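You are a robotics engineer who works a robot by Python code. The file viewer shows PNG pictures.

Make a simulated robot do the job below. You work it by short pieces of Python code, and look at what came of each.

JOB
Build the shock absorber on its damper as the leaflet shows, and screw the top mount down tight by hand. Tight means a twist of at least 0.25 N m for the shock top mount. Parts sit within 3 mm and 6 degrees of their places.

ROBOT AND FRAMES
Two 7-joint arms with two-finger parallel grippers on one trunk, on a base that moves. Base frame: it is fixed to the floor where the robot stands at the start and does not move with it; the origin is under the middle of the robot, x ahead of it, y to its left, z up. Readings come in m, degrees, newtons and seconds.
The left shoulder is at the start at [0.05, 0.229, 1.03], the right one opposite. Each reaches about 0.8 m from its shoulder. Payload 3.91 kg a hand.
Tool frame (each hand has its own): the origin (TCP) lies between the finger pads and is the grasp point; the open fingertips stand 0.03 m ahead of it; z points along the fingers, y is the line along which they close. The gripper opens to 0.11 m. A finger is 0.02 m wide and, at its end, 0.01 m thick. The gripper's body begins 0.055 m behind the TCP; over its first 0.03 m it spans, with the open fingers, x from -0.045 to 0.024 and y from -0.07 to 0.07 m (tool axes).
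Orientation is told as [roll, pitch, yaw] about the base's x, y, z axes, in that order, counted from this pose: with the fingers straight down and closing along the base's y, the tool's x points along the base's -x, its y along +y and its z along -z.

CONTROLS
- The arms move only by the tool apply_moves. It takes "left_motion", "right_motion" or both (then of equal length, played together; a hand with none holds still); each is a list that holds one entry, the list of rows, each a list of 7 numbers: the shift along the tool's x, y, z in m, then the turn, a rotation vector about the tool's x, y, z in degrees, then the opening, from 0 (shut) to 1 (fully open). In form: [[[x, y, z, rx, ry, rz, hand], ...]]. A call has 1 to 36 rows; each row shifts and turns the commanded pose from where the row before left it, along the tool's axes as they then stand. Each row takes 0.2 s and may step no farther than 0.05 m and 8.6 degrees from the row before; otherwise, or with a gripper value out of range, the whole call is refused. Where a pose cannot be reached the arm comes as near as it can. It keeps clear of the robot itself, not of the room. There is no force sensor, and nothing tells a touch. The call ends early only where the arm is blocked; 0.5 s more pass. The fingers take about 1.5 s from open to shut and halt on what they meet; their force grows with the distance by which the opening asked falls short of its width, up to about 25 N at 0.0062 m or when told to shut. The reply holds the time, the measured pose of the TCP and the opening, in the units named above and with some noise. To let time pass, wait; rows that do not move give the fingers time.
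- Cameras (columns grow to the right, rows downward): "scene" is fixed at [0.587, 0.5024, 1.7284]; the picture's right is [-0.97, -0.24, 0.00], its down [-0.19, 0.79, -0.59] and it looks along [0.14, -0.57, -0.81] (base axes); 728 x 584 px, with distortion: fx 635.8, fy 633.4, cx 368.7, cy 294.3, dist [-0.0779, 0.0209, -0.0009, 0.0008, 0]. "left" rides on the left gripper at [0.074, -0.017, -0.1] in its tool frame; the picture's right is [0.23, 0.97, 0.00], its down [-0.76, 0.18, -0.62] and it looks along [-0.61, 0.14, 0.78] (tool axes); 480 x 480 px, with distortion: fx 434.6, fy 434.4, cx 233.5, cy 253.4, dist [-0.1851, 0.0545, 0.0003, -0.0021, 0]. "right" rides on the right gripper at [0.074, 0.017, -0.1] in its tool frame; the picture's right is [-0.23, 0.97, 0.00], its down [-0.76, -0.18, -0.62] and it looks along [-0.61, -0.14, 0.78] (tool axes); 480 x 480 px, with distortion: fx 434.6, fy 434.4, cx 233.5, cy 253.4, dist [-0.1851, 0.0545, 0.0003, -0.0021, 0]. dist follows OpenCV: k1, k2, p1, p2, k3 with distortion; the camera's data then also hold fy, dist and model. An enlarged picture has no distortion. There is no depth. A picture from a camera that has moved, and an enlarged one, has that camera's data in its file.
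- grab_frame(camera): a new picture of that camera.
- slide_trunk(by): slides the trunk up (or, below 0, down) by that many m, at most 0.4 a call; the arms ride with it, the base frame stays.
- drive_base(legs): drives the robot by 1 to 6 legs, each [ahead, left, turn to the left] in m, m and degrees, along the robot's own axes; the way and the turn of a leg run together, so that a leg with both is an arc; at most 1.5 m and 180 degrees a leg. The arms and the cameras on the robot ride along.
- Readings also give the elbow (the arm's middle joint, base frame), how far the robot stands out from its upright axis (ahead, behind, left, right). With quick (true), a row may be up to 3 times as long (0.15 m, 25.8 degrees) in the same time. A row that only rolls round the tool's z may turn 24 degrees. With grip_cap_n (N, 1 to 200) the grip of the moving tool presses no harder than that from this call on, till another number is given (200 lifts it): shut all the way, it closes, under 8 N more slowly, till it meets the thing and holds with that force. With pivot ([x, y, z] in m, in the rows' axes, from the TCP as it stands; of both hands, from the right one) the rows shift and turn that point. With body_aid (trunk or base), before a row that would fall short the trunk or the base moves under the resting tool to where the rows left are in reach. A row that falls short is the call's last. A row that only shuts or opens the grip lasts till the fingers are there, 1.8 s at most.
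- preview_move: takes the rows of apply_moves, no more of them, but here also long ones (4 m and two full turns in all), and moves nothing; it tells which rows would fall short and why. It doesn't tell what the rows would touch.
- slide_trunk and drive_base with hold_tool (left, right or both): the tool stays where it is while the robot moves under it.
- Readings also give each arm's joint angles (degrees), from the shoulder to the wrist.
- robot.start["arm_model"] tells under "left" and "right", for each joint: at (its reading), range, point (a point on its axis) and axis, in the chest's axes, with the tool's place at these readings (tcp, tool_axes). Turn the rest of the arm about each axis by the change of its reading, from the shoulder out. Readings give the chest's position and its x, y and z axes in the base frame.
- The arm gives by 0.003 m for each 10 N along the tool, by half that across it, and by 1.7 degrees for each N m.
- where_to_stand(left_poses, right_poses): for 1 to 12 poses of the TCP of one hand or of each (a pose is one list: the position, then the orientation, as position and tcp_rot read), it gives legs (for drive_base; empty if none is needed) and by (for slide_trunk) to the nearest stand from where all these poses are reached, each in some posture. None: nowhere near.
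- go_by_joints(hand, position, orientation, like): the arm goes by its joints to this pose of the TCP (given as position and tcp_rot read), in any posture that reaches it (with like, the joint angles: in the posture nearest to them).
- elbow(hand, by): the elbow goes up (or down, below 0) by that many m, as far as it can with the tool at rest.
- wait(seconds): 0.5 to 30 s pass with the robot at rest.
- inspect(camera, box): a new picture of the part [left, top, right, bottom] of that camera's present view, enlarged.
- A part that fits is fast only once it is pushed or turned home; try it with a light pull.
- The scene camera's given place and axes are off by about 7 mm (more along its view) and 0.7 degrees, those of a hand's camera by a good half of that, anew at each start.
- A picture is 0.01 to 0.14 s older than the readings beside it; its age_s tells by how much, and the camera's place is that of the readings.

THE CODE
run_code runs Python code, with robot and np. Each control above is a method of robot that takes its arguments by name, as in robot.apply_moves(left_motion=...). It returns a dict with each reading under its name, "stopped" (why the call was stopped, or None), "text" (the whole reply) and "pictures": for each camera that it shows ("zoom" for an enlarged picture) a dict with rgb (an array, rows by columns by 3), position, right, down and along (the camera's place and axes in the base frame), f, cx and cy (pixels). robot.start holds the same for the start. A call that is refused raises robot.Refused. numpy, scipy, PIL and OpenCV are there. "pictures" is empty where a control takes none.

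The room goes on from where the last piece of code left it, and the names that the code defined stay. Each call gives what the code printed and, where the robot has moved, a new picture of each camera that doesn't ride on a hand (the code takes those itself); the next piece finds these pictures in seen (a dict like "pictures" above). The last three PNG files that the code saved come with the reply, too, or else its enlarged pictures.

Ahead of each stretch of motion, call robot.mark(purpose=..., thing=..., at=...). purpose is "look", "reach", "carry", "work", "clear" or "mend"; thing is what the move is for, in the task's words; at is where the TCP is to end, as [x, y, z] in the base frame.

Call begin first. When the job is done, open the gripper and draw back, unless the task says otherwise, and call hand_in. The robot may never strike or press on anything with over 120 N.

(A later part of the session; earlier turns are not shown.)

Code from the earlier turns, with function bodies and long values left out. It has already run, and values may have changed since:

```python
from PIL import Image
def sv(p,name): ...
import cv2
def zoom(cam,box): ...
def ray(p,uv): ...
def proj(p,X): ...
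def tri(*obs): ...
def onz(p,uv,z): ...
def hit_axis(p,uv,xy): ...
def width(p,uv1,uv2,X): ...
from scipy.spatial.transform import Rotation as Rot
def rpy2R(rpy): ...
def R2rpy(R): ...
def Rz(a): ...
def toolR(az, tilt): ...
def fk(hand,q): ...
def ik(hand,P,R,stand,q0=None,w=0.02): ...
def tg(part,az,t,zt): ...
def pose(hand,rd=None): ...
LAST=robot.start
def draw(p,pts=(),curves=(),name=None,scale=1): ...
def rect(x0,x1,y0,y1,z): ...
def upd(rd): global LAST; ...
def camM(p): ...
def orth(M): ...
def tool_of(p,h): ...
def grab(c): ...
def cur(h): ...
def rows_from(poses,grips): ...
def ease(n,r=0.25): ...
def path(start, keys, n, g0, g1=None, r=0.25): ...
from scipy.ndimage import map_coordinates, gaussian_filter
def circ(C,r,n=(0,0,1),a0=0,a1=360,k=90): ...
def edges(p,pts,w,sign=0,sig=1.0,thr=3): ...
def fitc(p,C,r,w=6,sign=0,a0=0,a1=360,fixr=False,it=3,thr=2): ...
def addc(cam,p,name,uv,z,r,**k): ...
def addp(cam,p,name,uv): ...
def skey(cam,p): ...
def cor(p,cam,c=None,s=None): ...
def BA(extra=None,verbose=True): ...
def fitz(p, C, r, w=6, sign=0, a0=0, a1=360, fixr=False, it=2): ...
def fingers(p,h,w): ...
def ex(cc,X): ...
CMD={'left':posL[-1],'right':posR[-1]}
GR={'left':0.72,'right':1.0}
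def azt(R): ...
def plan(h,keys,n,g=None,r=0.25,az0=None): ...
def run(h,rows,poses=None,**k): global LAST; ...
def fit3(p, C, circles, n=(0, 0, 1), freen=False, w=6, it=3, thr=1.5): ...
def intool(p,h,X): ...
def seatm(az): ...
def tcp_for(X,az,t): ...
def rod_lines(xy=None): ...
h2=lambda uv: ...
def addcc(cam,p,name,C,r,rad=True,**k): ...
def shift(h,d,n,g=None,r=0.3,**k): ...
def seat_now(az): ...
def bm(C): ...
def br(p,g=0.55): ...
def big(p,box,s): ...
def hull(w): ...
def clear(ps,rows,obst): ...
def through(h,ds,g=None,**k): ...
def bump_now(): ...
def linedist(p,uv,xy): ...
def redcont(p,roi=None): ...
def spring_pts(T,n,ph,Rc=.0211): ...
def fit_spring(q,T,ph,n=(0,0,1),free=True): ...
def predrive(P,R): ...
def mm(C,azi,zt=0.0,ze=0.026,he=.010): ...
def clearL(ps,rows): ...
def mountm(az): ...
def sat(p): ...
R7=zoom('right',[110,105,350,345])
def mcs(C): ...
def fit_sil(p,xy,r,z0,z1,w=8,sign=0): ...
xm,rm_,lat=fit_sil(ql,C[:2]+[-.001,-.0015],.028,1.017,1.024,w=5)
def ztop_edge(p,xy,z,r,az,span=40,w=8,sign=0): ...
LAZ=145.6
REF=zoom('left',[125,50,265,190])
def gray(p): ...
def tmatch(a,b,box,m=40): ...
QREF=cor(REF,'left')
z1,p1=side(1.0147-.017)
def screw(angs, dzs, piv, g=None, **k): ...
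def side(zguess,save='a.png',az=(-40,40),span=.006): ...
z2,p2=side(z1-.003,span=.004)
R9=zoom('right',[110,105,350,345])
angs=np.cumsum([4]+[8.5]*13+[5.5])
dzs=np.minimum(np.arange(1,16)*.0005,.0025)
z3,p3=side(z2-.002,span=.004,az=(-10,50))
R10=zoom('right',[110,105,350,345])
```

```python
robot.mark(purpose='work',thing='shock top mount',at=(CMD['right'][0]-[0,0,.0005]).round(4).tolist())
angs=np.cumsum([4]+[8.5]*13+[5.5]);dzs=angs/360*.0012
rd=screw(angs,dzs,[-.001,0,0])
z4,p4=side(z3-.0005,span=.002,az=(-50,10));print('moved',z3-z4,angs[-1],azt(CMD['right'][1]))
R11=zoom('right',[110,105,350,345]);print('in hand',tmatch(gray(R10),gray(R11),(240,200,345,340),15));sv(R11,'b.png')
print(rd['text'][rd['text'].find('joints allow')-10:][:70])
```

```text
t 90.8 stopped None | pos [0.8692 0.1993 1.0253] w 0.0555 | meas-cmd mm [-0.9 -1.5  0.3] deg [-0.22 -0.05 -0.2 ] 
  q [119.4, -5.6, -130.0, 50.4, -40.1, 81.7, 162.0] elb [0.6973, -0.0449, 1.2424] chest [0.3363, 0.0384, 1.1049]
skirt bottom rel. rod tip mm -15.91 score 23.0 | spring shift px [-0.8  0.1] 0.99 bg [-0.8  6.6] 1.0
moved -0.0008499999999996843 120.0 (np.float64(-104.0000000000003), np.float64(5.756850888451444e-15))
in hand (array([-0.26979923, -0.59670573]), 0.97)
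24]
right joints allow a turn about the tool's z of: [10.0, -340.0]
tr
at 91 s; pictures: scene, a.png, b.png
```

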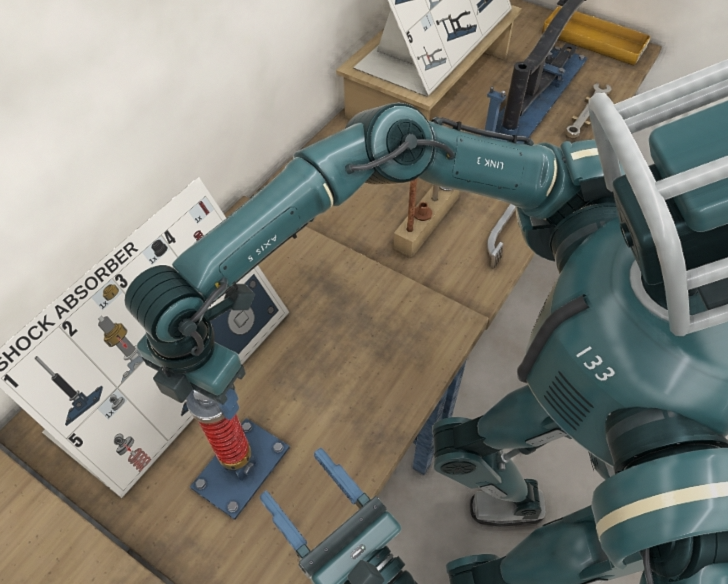

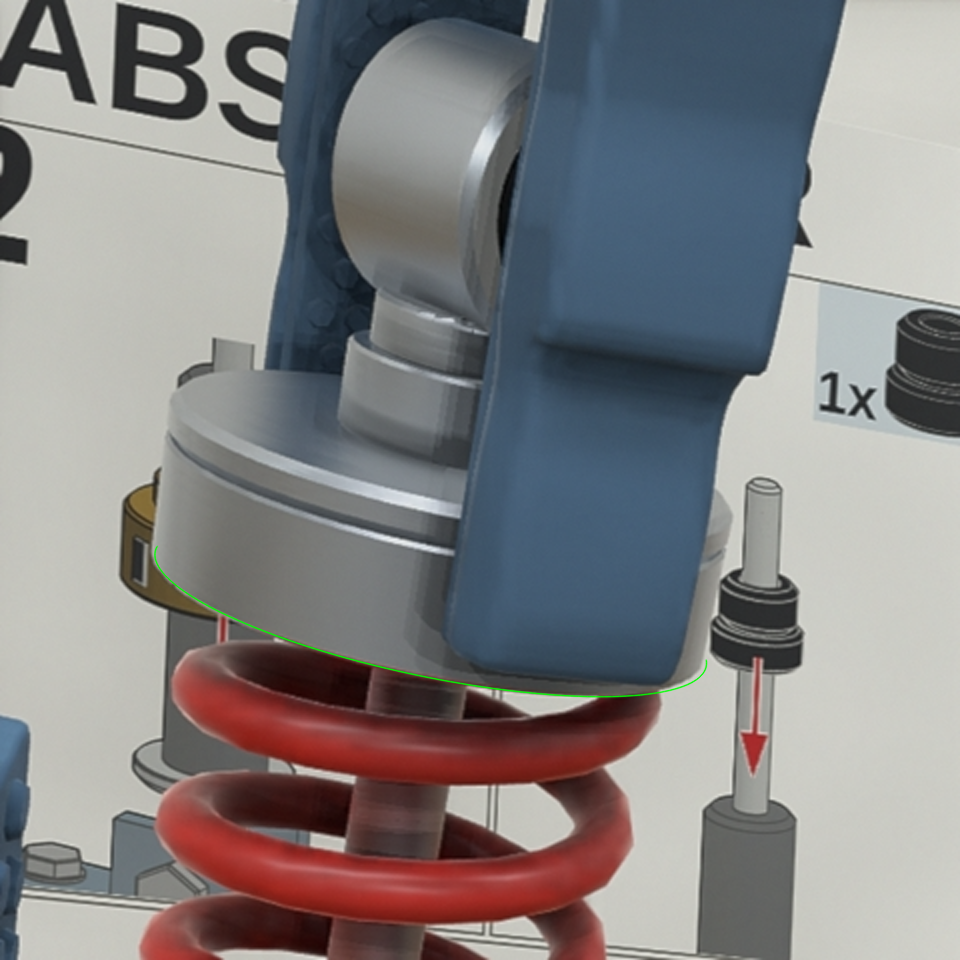

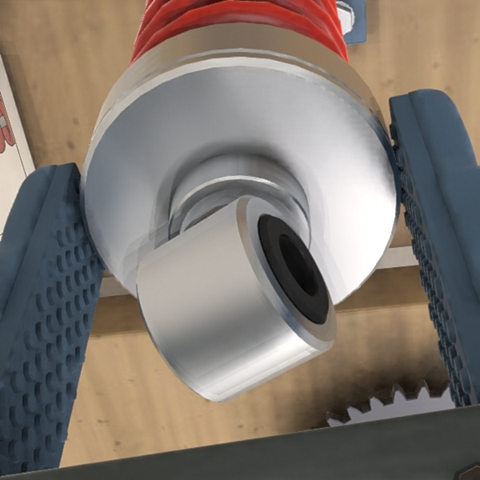

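```python
def side(zguess,save='a.png',az=(-40,40),span=.003):
    p=zoom('left',[125,50,265,190]);sh,c=tmatch(gray(REF),gray(p),(70,390,270,460),18)
    sb2,cb2=tmatch(gray(REF),gray(p),(365,365,410,420),8)
    q=dict(QREF);q['rgb']=p['rgb'];q['cx']=QREF['cx']+sh[0];q['cy']=QREF['cy']+sh[1]
    im=gaussian_filter(p['rgb'].astype(float),(1,1,0));gy=np.linalg.norm(np.gradient(im,axis=0),axis=2)
    zs=np.arange(zguess-span,zguess+span,.00005);sc=[]
    for z in zs:
        uv=proj(q,circ([*xm,z],.028,a0=LAZ+az[0],a1=LAZ+az[1]));sc.append(np.median(map_coordinates(gy,[uv[:,1],uv[:,0]],order=1)))
    z=zs[np.argmax(gaussian_filter(np.array(sc),2))]
    print('skirt bottom rel. rod tip mm',round((z-1.0090)*1000,2),'score',round(max(sc),1),'| spring shift px',sh.round(1),c,'bg',sb2.round(1),cb2)
    draw(q,[],[circ([*xm,z],.028,a0=LAZ-90,a1=LAZ+90)],save,2);return z,p
z4,p4=side(z3-.0005,span=.002,az=(-50,10))
def roll(total,g,first=(0,0,0),vmax=23.5):
    s=np.sign(total);ramp=[8,16];n=int(np.ceil((abs(total)-48)/vmax));mid=(abs(total)-48)/n
    st=ramp+[mid]*n+ramp[::-1]
    rows=[[0,0,0,0,0,float(s*a),g] for a in st];rows[0][:3]=[float(v) for v in first];return rows
OPEN=0.62
rows=[[0,0,0,0,0,0,OPEN]]+roll(-324,OPEN,first=(-.001,0,0))
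print(robot.preview_move(right_motion=[rows])['text'])
robot.mark(purpose='work',thing='shock top mount',at=CMD['right'][0].round(4).tolist())
rd=run('right',rows)
z5,p5=side(z4,span=.002,az=(20,55))
def mount_in_hand(save='b.png'):
    p=zoom('right',[110,105,350,345]);q=cor(p,'right');Pt,Rt=tool_of(p,'right');az=azt(Rt)[0]
    C,n,res,k=fit3(q,Pt+Rt@[0,0,.0175],[(-.0013,.028,az-75,az+75,-1),(0,.0268,az-60,az+60,0),(-.0013,.028,az+85,az+125,0),(-.0013,.028,az-125,az-85,0)],w=6)
    print('in tool',(intool(p,'right',C)*1000).round(1),res,k);draw(q,[],[circ(C,.0268),circ(C-[0,0,.0013],.028)],save,2);return p,intool(p,'right',C)
R12,v=mount_in_hand()
```

```text
skirt bottom rel. rod tip mm -17.16 score 23.4 | spring shift px [-0.8  0.1] 0.99 bg [-0.4  0. ] 0.98
every row is in reach
t 94.9 stopped None | pos [0.8703 0.2018 1.0231] w 0.0683 | meas-cmd mm [ 0.   0.  -1.9] deg [-0.09 -0.21  0.5 ] 
  q [105.3, 0.3, -96.9, 50.4, -74.2, 94.5, -153.9] elb [0.7337, -0.0662, 1.1847] chest [0.3377, 0.0376, 1.1042]
skirt bottom rel. rod tip mm -17.16 score 48.1 | spring shift px [ 0.1 -0.6] 0.98 bg [ 0.3 -0.4] 0.98
in tool [ 1.3 -1.  17.7] 0.082 101
at 95 s; pictures: scene, a.png, b.png
```

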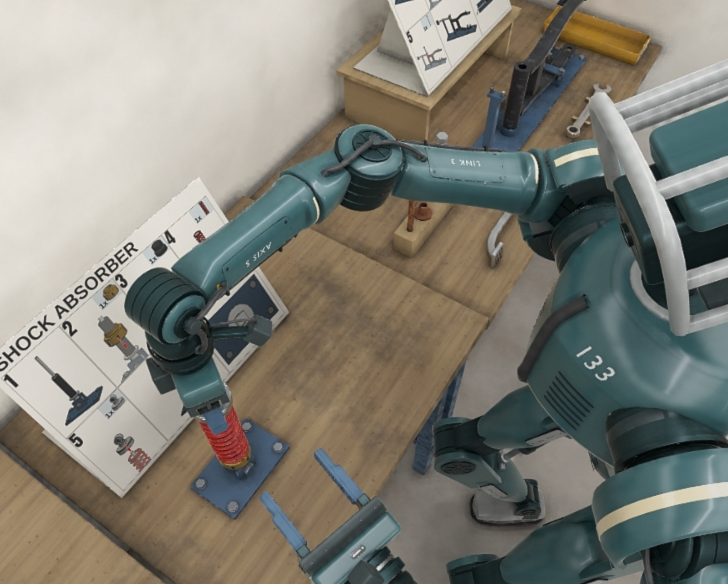

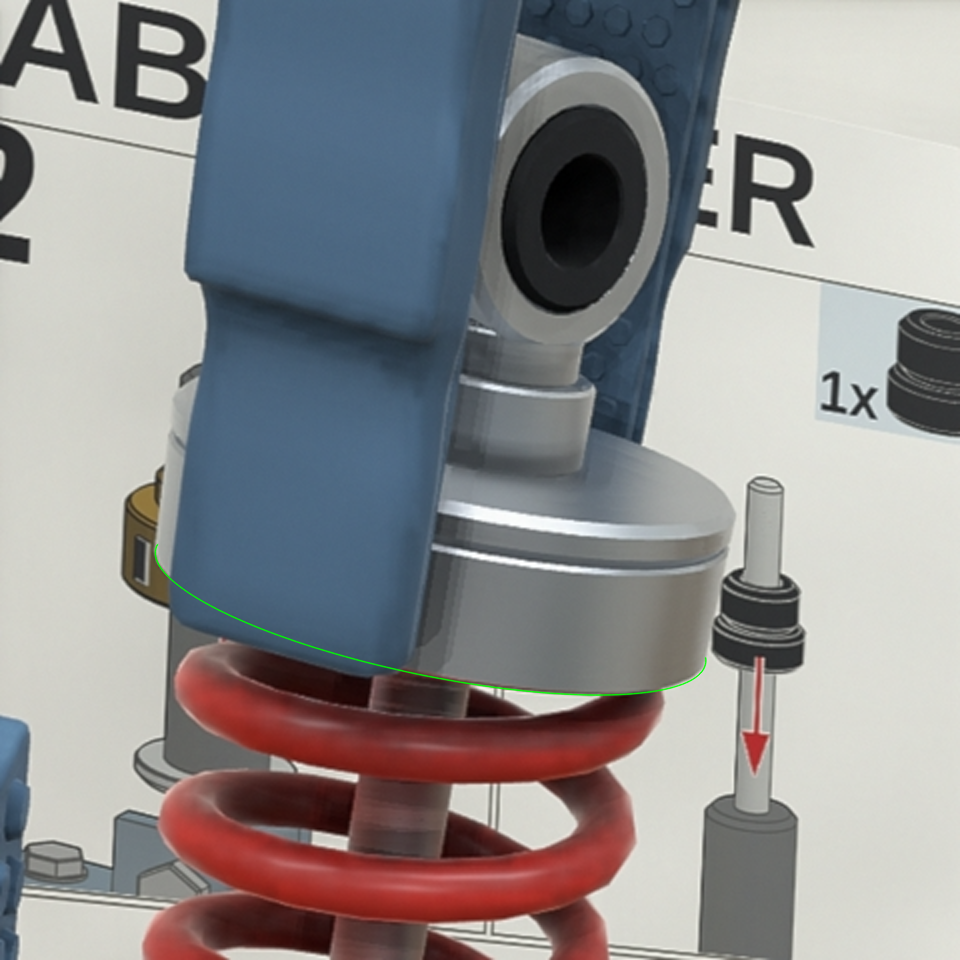

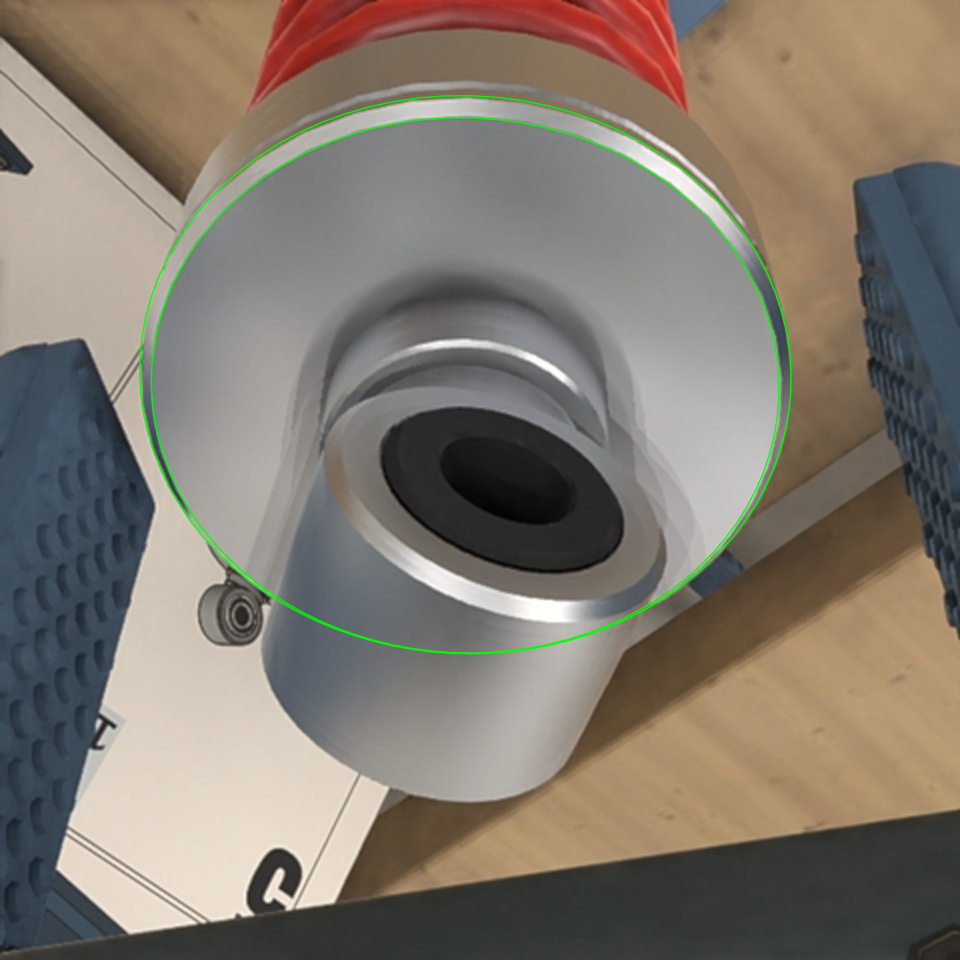

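```python
def eye():
    p=zoom('right',[110,105,350,345]);g=cv2.GaussianBlur(gray(p),(0,0),1.5);m=np.zeros_like(g,np.uint8);m[170:400,110:380]=g[170:400,110:380]<62
    m=cv2.morphologyEx(m,cv2.MORPH_OPEN,np.ones((5,5),np.uint8));n,lab,st,ce=cv2.connectedComponentsWithStats(m)
    if n<2: return p,np.zeros(2),0
    i=1+np.argmax(st[1:,4]);return p,ce[i].round(1),st[i,4]
def wind(rd):
    Pm,Rm=pose('right',rd);a=Rot.from_matrix(Rm@CMD['right'][1].T).as_rotvec(degrees=True)[2];b=Rot.from_matrix(cur('right')[1]@CMD['right'][1].T).as_rotvec(degrees=True)[2];return round(a,2),round(b,2)
robot.mark(purpose='work',thing='shock top mount',at=CMD['right'][0].round(4).tolist())
rd=run('right',[[.001,-.0008,0.0005,0,0,0,0.55],[0,0,0,0,0,0,0.0]],grip_cap_n=16)
pe0,c0,a0=eye();print('eye',c0,a0,'wind',wind(rd))
rd=run('right',roll(160,0.0,vmax=16))
pe1,c1,a1=eye();print('eye',c1,a1,'wind',wind(rd));z6,p6=side(z5-.0006,span=.0015,az=(10,50))
ims=[pe0['rgb'],pe1['rgb']]
if np.linalg.norm(c1-c0)<6:
    left=163-rd['right_joint angles'][6]
    rd=run('right',roll(min(left,165),0.0,vmax=16))
    pe2,c2,a2=eye();print('eye',c2,a2,'wind',wind(rd));z7,p7=side(z6-.0006,span=.0015,az=(-55,-5));ims.append(pe2['rgb'])
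Image.fromarray(np.hstack(ims)).save('b.png')
```

```text
t 95.8 stopped None | pos [0.8698 0.2012 1.025 ] w 0.0559 | meas-cmd mm [-0.2  0.7  0.5] deg [-0.09 -0.21 -0.  ] 
  q [105.3, 0.6, -96.9, 50.7, -74.2, 94.4, -153.6] elb [0.7335, -0.068, 1.183] chest [0.3377, 0.0376, 1.1042]
eye [256.9 248. ] 7105 wind (np.float64(-0.0), np.float64(0.01))
t 98.4 stopped None | pos [0.8692 0.2016 1.024 ] w 0.0559 | meas-cmd mm [-0.8  1.1 -0.5] deg [-0.14 -0.04  0.1 ] 
  q [110.8, -0.6, -109.4, 50.8, -61.7, 89.0, 4.2] elb [0.7224, -0.0626, 1.2112] chest [0.3375, 0.0374, 1.1045]
eye [257.5 247.6] 6989 wind (np.float64(0.1), np.float64(0.03))
skirt bottom rel. rod tip mm -17.66 score 53.0 | spring shift px [-0.7 -0.2] 0.98 bg [-0.5 -0. ] 0.97
t 100.9 stopped None | pos [0.8684 0.2017 1.0233] w 0.0559 | meas-cmd mm [-1.6  1.2 -1.2] deg [ 0.08 -0.11 -0.1 ] 
  q [119.3, -5.2, -129.3, 50.9, -40.9, 81.3, 157.1] elb [0.6989, -0.0448, 1.2411] chest [0.3365, 0.0382, 1.1036]
eye [257.  248.4] 7091 wind (np.float64(-0.1), np.float64(-0.19))
skirt bottom rel. rod tip mm -18.26 score 40.4 | spring shift px [ 1.6 -0.8] 0.98 bg [ 1.2 -0.4] 0.99
at 101 s; pictures: scene, a.png, b.png
```

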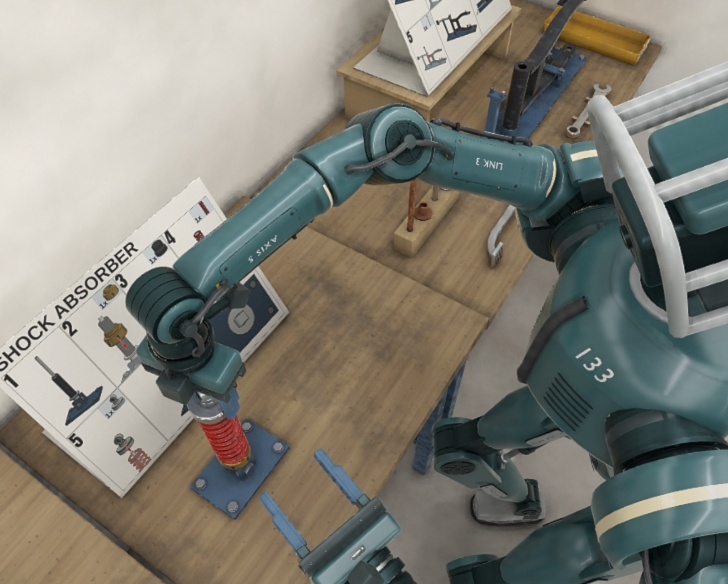

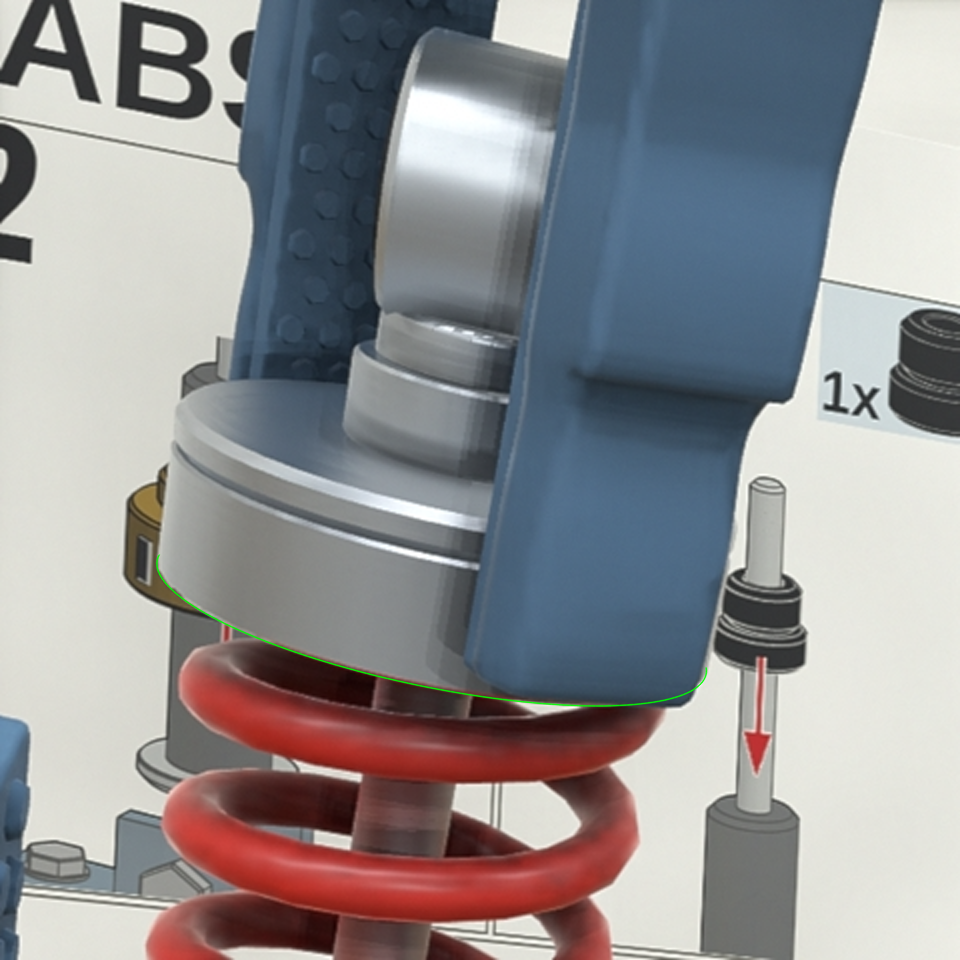

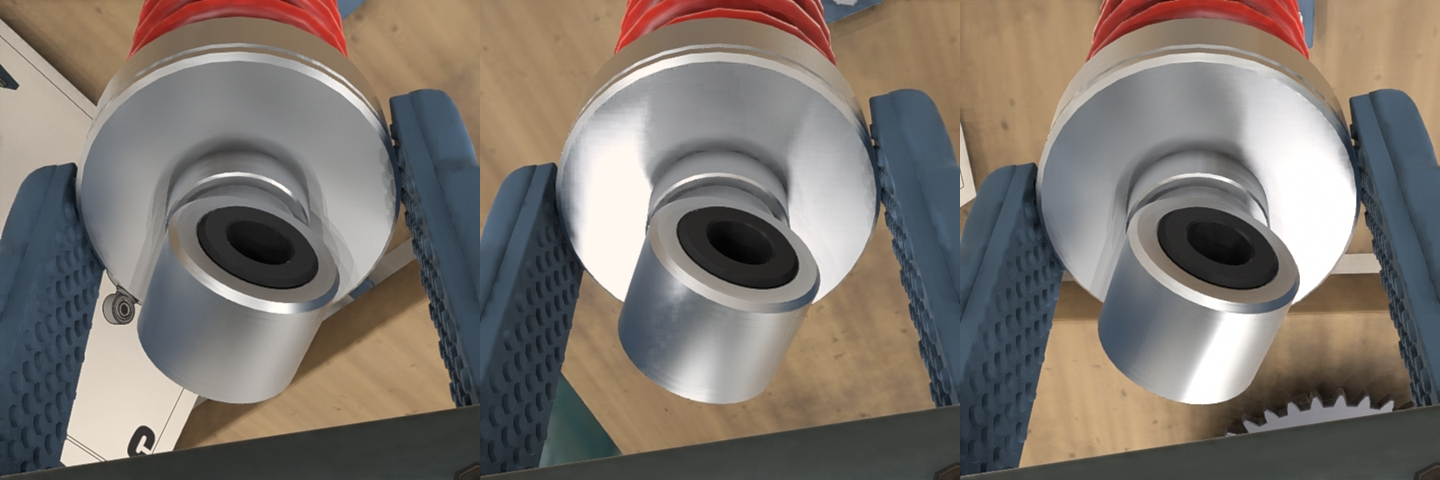

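```python
def stroke(zprev,chunks=(80,80,80,80),back=-322,down=0.0011):
    robot.mark(purpose='work',thing='shock top mount',at=(CMD['right'][0]-[0,0,down]).round(4).tolist())
    rd=run('right',[[0,0,0,0,0,0,OPEN]]+roll(back,OPEN,first=(0,0,down))+[[0,0,0,0,0,0,0.0]],grip_cap_n=16)
    pe0,c0,a0=eye();print('eye',c0,a0,'wind',wind(rd));ims=[pe0['rgb']];z=zprev;done=False
    for ch in chunks:
        ch=min(ch,166-rd['right_joint angles'][6])
        if ch<50: break
        rd=run('right',roll(ch,0.0,vmax=16))
        pe,c,a=eye();w=wind(rd);print('eye',c,a,'wind',w);ims.append(pe['rgb'])
        if rd['stopped'] or np.linalg.norm(c-c0)>4 or abs(a-a0)>0.12*a0+150 or np.mean(w)>0.6: done=True;break
    Image.fromarray(np.hstack(ims[:1]+ims[1:][-2:])).save('b.png');return rd,done
rd,done=stroke(z7,chunks=(106,106,110));print(done,azt(CMD['right'][1]))
rel=(azt(CMD['right'][1])[0]-LAZ+90)%180-90
z8,p8=side(z7-.0006,span=.0015,az=(-30,30) if abs(rel)<30 else ((5,50) if rel>0 else (-50,-5)))
```

```text
t 105.9 stopped None | pos [0.8677 0.2007 1.0222] w 0.0555 | meas-cmd mm [-2.3  0.2 -1.2] deg [0.07 0.07 0.  ] 
  q [105.0, 0.8, -96.3, 50.8, -74.4, 94.8, -156.7] elb [0.7339, -0.067, 1.1783] chest [0.336, 0.0381, 1.1034]
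eye [215.  254.3] 6958 wind (np.float64(0.0), np.float64(0.1))
t 107.9 stopped None | pos [0.8677 0.2012 1.0218] w 0.0553 | meas-cmd mm [-2.3  0.7 -1.6] deg [ 0.13 -0.04  0.1 ] 
  q [109.2, 0.0, -105.4, 50.9, -65.6, 90.6, -52.1] elb [0.7274, -0.0642, 1.1996] chest [0.336, 0.0381, 1.103]
eye [214.9 254.3] 6724 wind (np.float64(0.1), np.float64(0.07))
t 109.8 stopped None | pos [0.8702 0.2015 1.021 ] w 0.0553 | meas-cmd mm [ 0.2  1.  -2.4] deg [ 0.04 -0.2   0.1 ] 
  q [113.8, -1.6, -115.4, 51.0, -55.6, 86.4, 51.6] elb [0.7174, -0.0594, 1.2194] chest [0.3365, 0.038, 1.1019]
eye [213.6 253.2] 6907 wind (np.float64(0.1), np.float64(0.04))
t 112.1 stopped None | pos [0.8701 0.2012 1.0207] w 0.0553 | meas-cmd mm [ 0.1  0.7 -2.7] deg [-0.1   0.02  0.  ] 
  q [118.6, -4.9, -128.3, 51.0, -42.1, 81.5, 157.4] elb [0.7027, -0.0495, 1.2438] chest [0.3366, 0.0379, 1.1048]
eye [213.8 253.9] 6885 wind (np.float64(0.0), np.float64(0.12))
False (np.float64(-98.8000000000003), np.float64(5.061684111583274e-15))
skirt bottom rel. rod tip mm -19.46 score 44.3 | spring shift px [ 0.2 -0.5] 0.97 bg [ 0.4 -0.4] 0.98
at 112 s; pictures: scene, b.png, a.png
```

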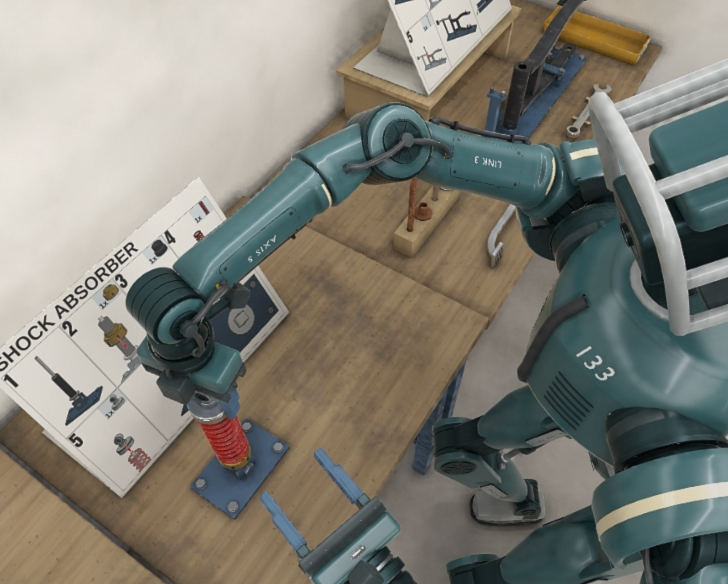

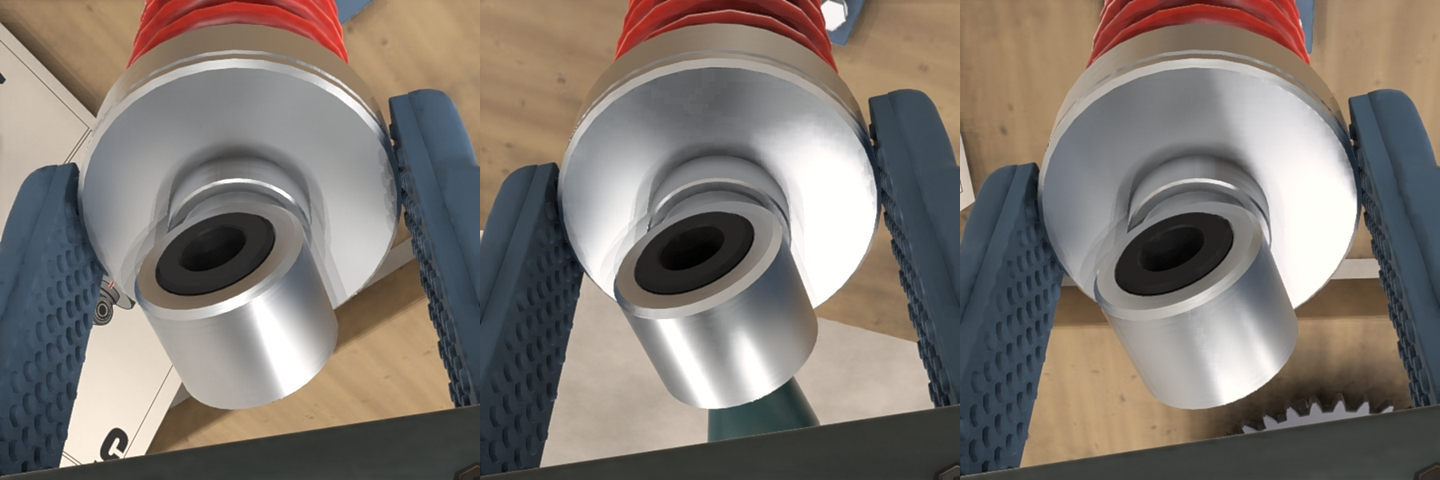

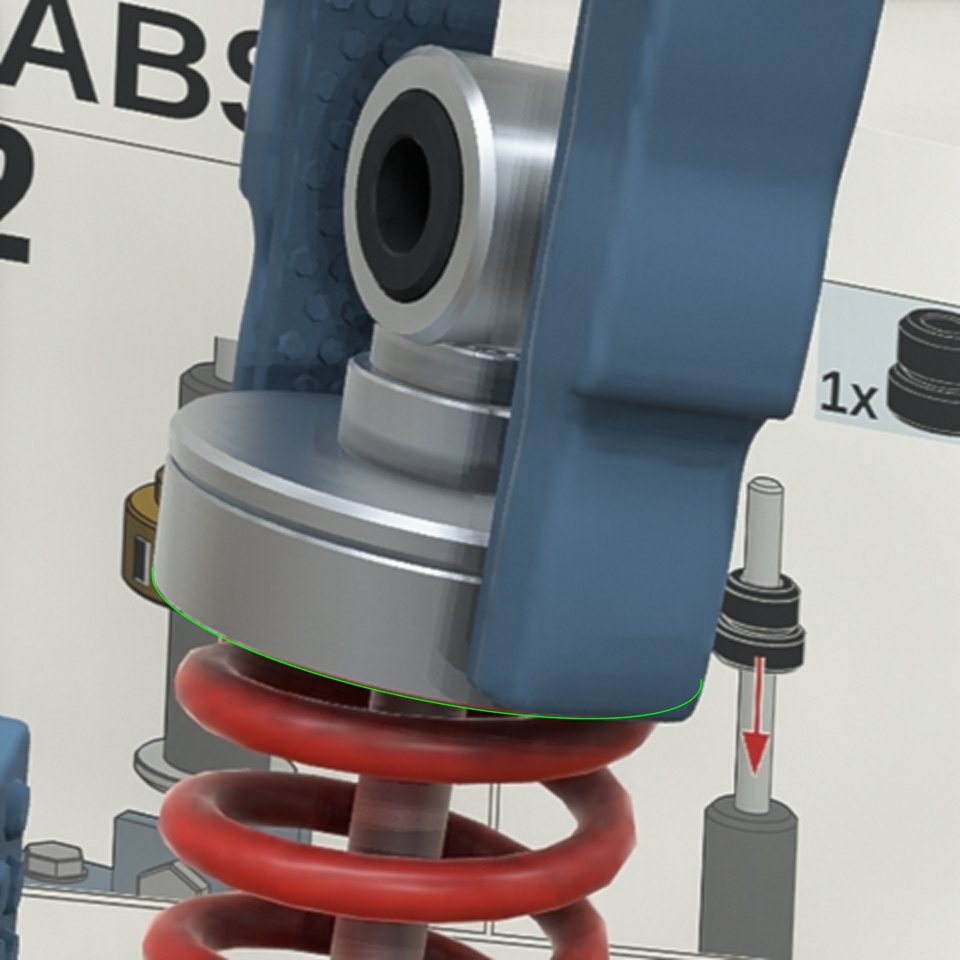

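```python
def side_auto(z):
    rel=(azt(CMD['right'][1])[0]-LAZ+90)%180-90
    return side(z,span=.0012,az=(-30,30) if abs(rel)<30 else ((5,50) if rel<0 else (-50,-5)))
rd,done=stroke(z8,chunks=(80,80,80,82));print(done,azt(CMD['right'][1]))
z9,p9=side_auto(z8-.0005)
```

```text
t 117.7 stopped None | pos [0.8689 0.2001 1.0226] w 0.0557 | meas-cmd mm [-1.1 -0.4  0.3] deg [ 0.13 -0.29  0.2 ] 
  q [105.1, 0.9, -96.2, 51.1, -74.6, 94.7, -156.6] elb [0.732, -0.0675, 1.1787] chest [0.3353, 0.0383, 1.1024]
eye [179.1 272.2] 3497 wind (np.float64(0.2), np.float64(0.25))
t 119.3 stopped None | pos [0.8689 0.2004 1.0223] w 0.0557 | meas-cmd mm [-1.1 -0.1  0. ] deg [ 0.   0.  -0.1] 
  q [107.3, 0.4, -101.5, 50.9, -69.5, 92.4, -77.2] elb [0.7292, -0.0633, 1.1916] chest [0.336, 0.0382, 1.104]
eye [152.2 310.4] 7229 wind (np.float64(-0.1), np.float64(-0.15))
True (np.float64(143.19999999999976), np.float64(4.5989815808707014e-15))
skirt bottom rel. rod tip mm -19.61 score 43.2 | spring shift px [ 1.1 -0.3] 0.99 bg [0.6 0.1] 0.98
at 119 s; pictures: scene, b.png, a.png
```

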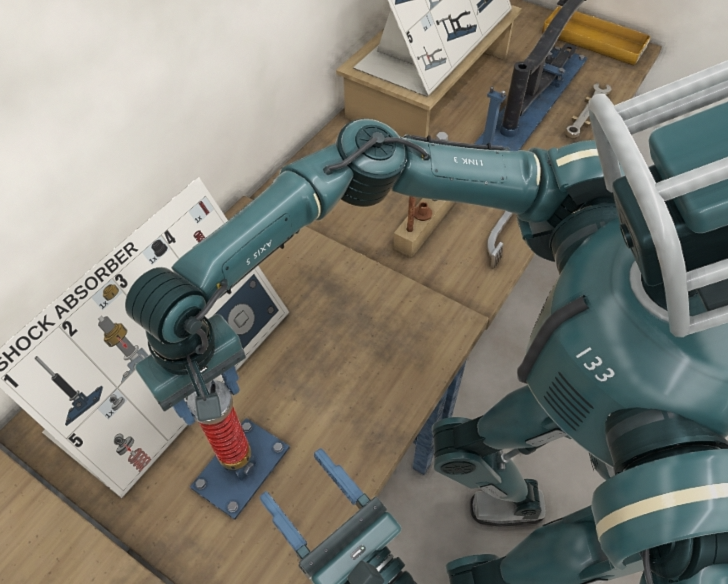

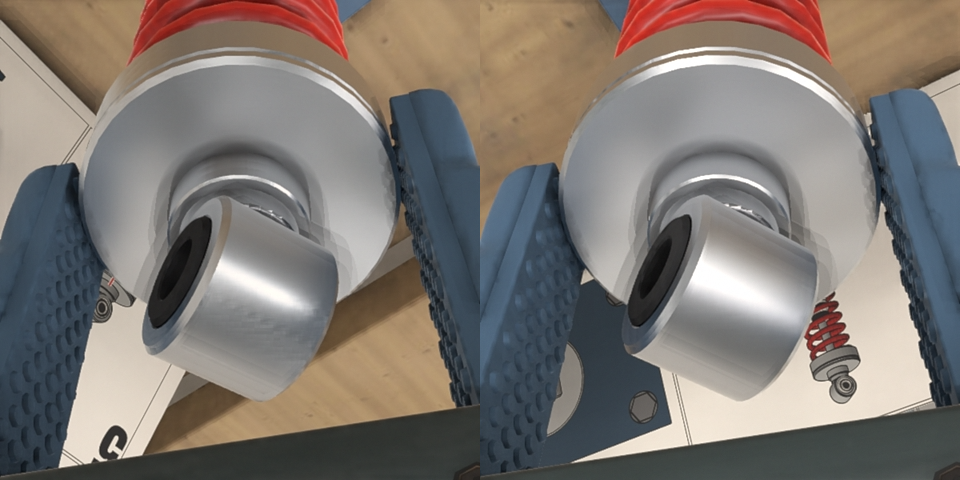

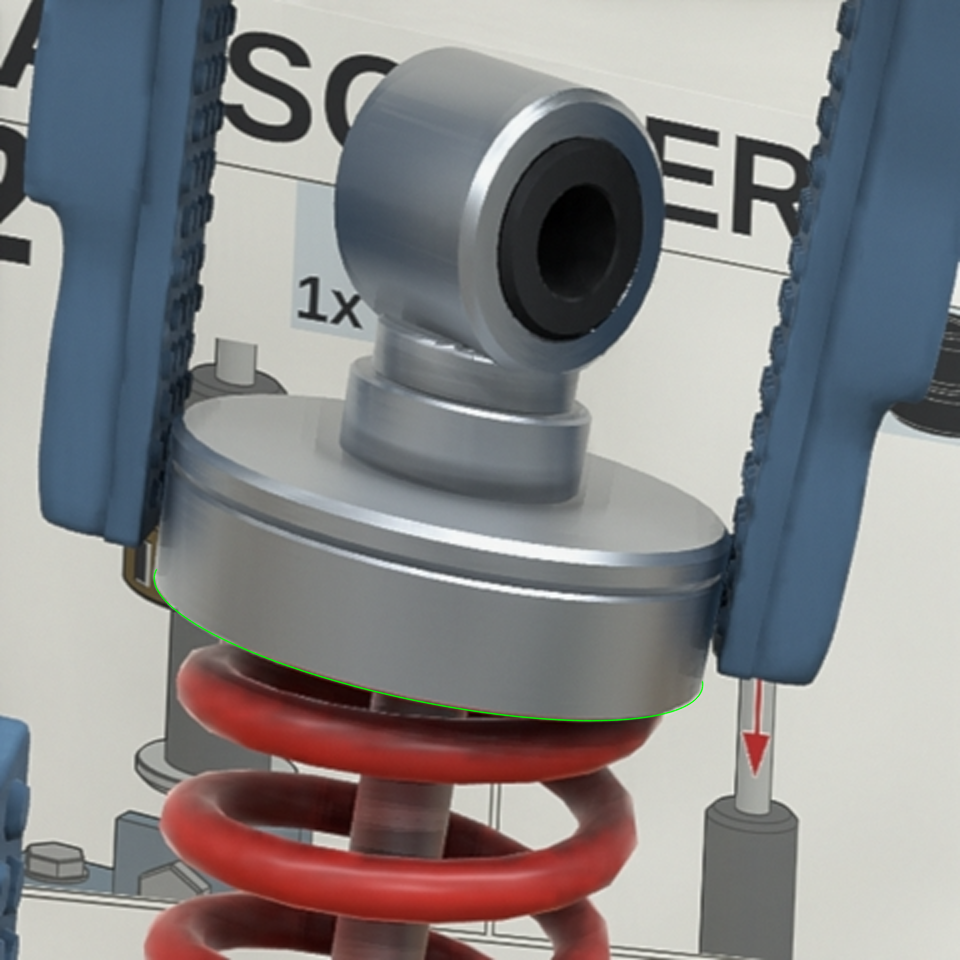

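```python
def eye_of(p,near=None):
    im=cv2.GaussianBlur(p['rgb'],(0,0),1.5).astype(int);m=np.zeros(im.shape[:2],np.uint8)
    mm_=(im.max(2)<66)&(abs(im[...,2]-im[...,0])<12);m[170:400,110:380]=mm_[170:400,110:380]
    m=cv2.morphologyEx(m,cv2.MORPH_OPEN,np.ones((5,5),np.uint8));n,lab,st,ce=cv2.connectedComponentsWithStats(m)
    if n<2: return np.zeros(2),0
    i=1+np.argmax(st[1:,4]);return ce[i].round(1),st[i,4]
def eye():
    p=zoom('right',[110,105,350,345]);return (p,*eye_of(p))
def turn_on(chunks):
    rd=LAST;pe0,c0,a0=eye();print('eye',c0,a0);ims=[pe0['rgb']];done=False
    for ch in chunks:
        ch=min(ch,166-rd['right_joint angles'][6])
        if ch<50: break
        rd=run('right',roll(ch,0.0,vmax=16))
        pe,c,a=eye();w=wind(rd);print('eye',c,a,'wind',w);ims.append(pe['rgb'])
        if rd['stopped'] or np.linalg.norm(c-c0)>4 or np.mean(w)>0.5: done=True;break
    Image.fromarray(np.hstack(ims[:1]+ims[1:][-2:])).save('b.png');return rd,done
rd,done=turn_on((80,80,82));print(done,azt(CMD['right'][1]))
z10,p10=side_auto(z9-.0005)
```

```text
eye [178.9 271.3] 3730
t 120.8 stopped None | pos [0.8708 0.2001 1.0227] w 0.0557 | meas-cmd mm [ 0.8 -0.4  0.4] deg [ 0.27 -0.14  0.  ] 
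  q [110.7, -0.3, -108.7, 51.2, -62.3, 89.0, 1.4] elb [0.7259, -0.065, 1.2078] chest [0.3358, 0.0382, 1.103]
eye [179.  270.9] 3185 wind (np.float64(0.0), np.float64(-0.08))
t 122.3 stopped None | pos [0.8708 0.2    1.0224] w 0.0557 | meas-cmd mm [ 0.8 -0.5  0.1] deg [-0.03 -0.1   0.  ] 
  q [114.4, -2.2, -117.6, 50.9, -53.4, 85.5, 79.0] elb [0.7166, -0.0586, 1.2205] chest [0.3358, 0.0379, 1.1033]
eye [179.1 271.2] 3501 wind (np.float64(0.0), np.float64(0.05))
t 124.0 stopped None | pos [0.8705 0.2012 1.023 ] w 0.0557 | meas-cmd mm [0.5 0.7 0.7] deg [ 0.02  0.1  -0.1 ] 
  q [118.5, -4.8, -128.1, 51.0, -42.3, 81.6, 157.5] elb [0.7064, -0.0446, 1.2439] chest [0.3368, 0.0365, 1.1046]
eye [178.6 271. ] 3381 wind (np.float64(-0.1), np.float64(-0.13))
False (np.float64(-98.80000000000028), np.float64(5.061684111583269e-15))
skirt bottom rel. rod tip mm -20.56 score 33.4 | spring shift px [ 0.1 -0.1] 0.99 bg [ 0.1 -0. ] 1.0
at 124 s; pictures: scene, b.png, a.png
```

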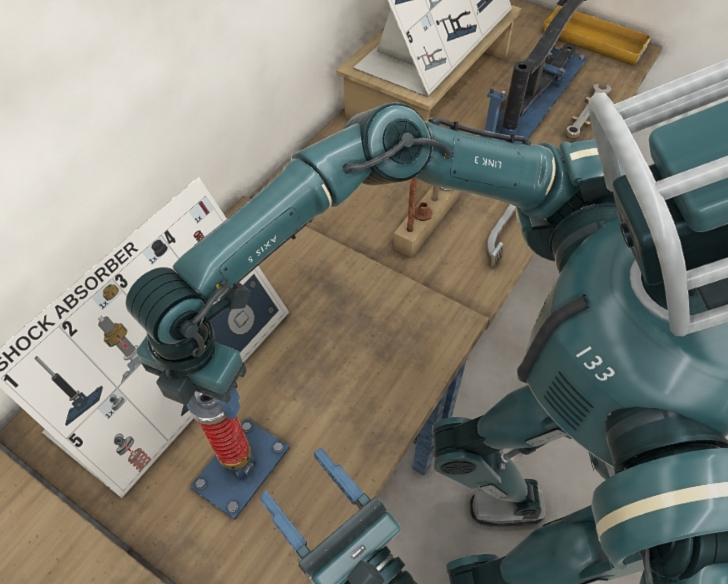

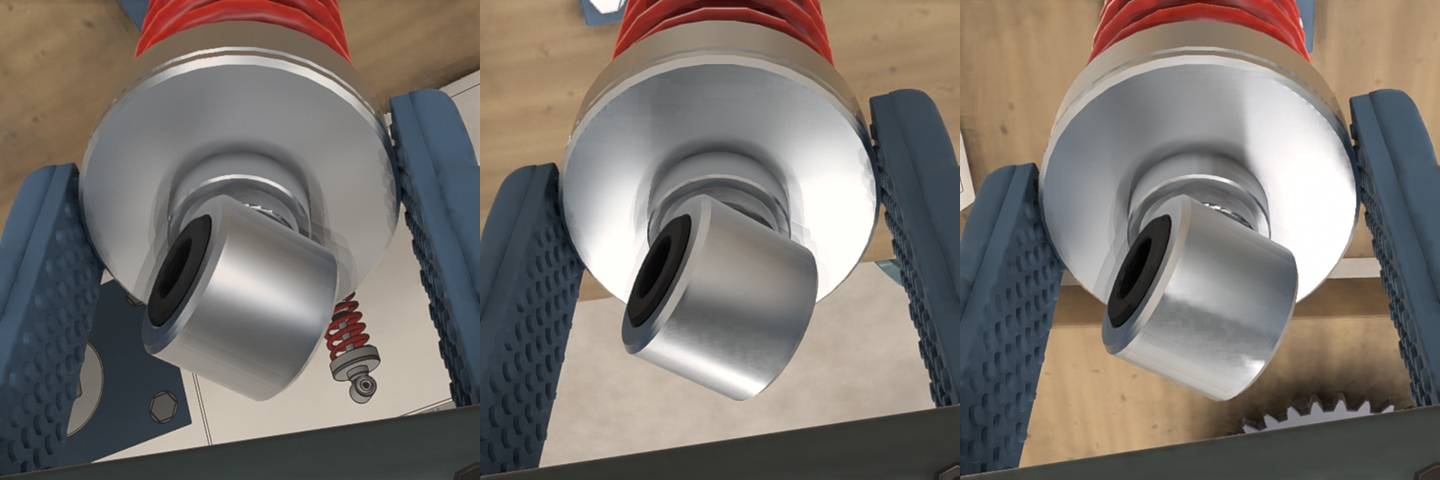

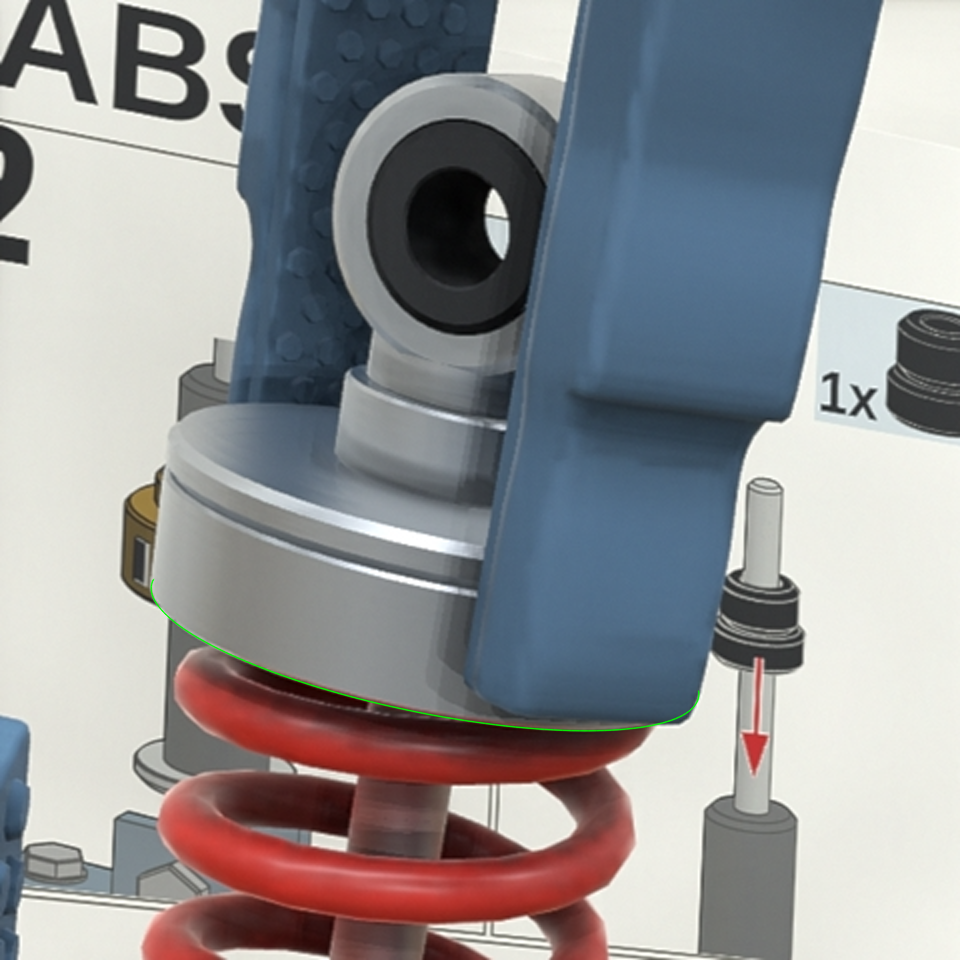

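```python
rd,done=stroke(z10,chunks=(70,70,70,72),back=-282);print(done,azt(CMD['right'][1]))
z11,p11=side_auto(z10-.0005)
```

```text
t 129.4 stopped None | pos [0.8702 0.2005 1.0212] w 0.0558 | meas-cmd mm [ 0.2 -0.   0. ] deg [ 0.31 -0.18  0.1 ] 
  q [106.3, 0.9, -99.3, 51.5, -71.8, 92.9, -116.7] elb [0.7316, -0.067, 1.1886] chest [0.3367, 0.0378, 1.1039]
eye [285.9 265.7] 5370 wind (np.float64(0.1), np.float64(0.01))
t 131.2 stopped None | pos [0.8702 0.2007 1.021 ] w 0.0558 | meas-cmd mm [ 0.2  0.2 -0.2] deg [-0.01 -0.22  0.4 ] 
  q [109.1, 0.0, -105.1, 51.1, -66.1, 90.7, -48.1] elb [0.7297, -0.0665, 1.1969] chest [0.3369, 0.0378, 1.1016]
eye [285.3 264.9] 5252 wind (np.float64(0.4), np.float64(0.18))
t 132.8 stopped None | pos [0.8704 0.2006 1.0207] w 0.0558 | meas-cmd mm [ 0.4  0.1 -0.5] deg [ 0.13 -0.29  0.2 ] 
  q [111.8, -0.7, -111.6, 51.5, -59.8, 87.5, 20.7] elb [0.7228, -0.0607, 1.2116] chest [0.3376, 0.0385, 1.1045]
eye [284.8 264.1] 5394 wind (np.float64(0.2), np.float64(0.13))
t 134.3 stopped None | pos [0.8688 0.1996 1.0211] w 0.0558 | meas-cmd mm [-1.2 -0.9 -0.1] deg [-0.09  0.04  0.2 ] 
  q [114.3, -2.1, -117.8, 51.0, -53.3, 85.4, 88.8] elb [0.7168, -0.0553, 1.2222] chest [0.3377, 0.0386, 1.1045]
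eye [284.7 264.4] 5404 wind (np.float64(0.2), np.float64(0.11))
t 135.8 stopped None | pos [0.8686 0.1993 1.021 ] w 0.0558 | meas-cmd mm [-1.4 -1.2 -0.2] deg [-0.02 -0.1   0.2 ] 
  q [118.4, -4.4, -127.5, 51.5, -43.2, 81.4, 157.8] elb [0.7035, -0.0509, 1.2418] chest [0.3376, 0.0386, 1.1049]
eye [284.2 265.6] 5570 wind (np.float64(0.2), np.float64(0.08))
False (np.float64(-98.80000000000027), np.float64(5.0616841115832674e-15))
skirt bottom rel. rod tip mm -21.51 score 21.8 | spring shift px [ 1.3 -1. ] 0.98 bg [ 1.  -0.3] 0.99
at 136 s; pictures: scene, b.png, a.png
```

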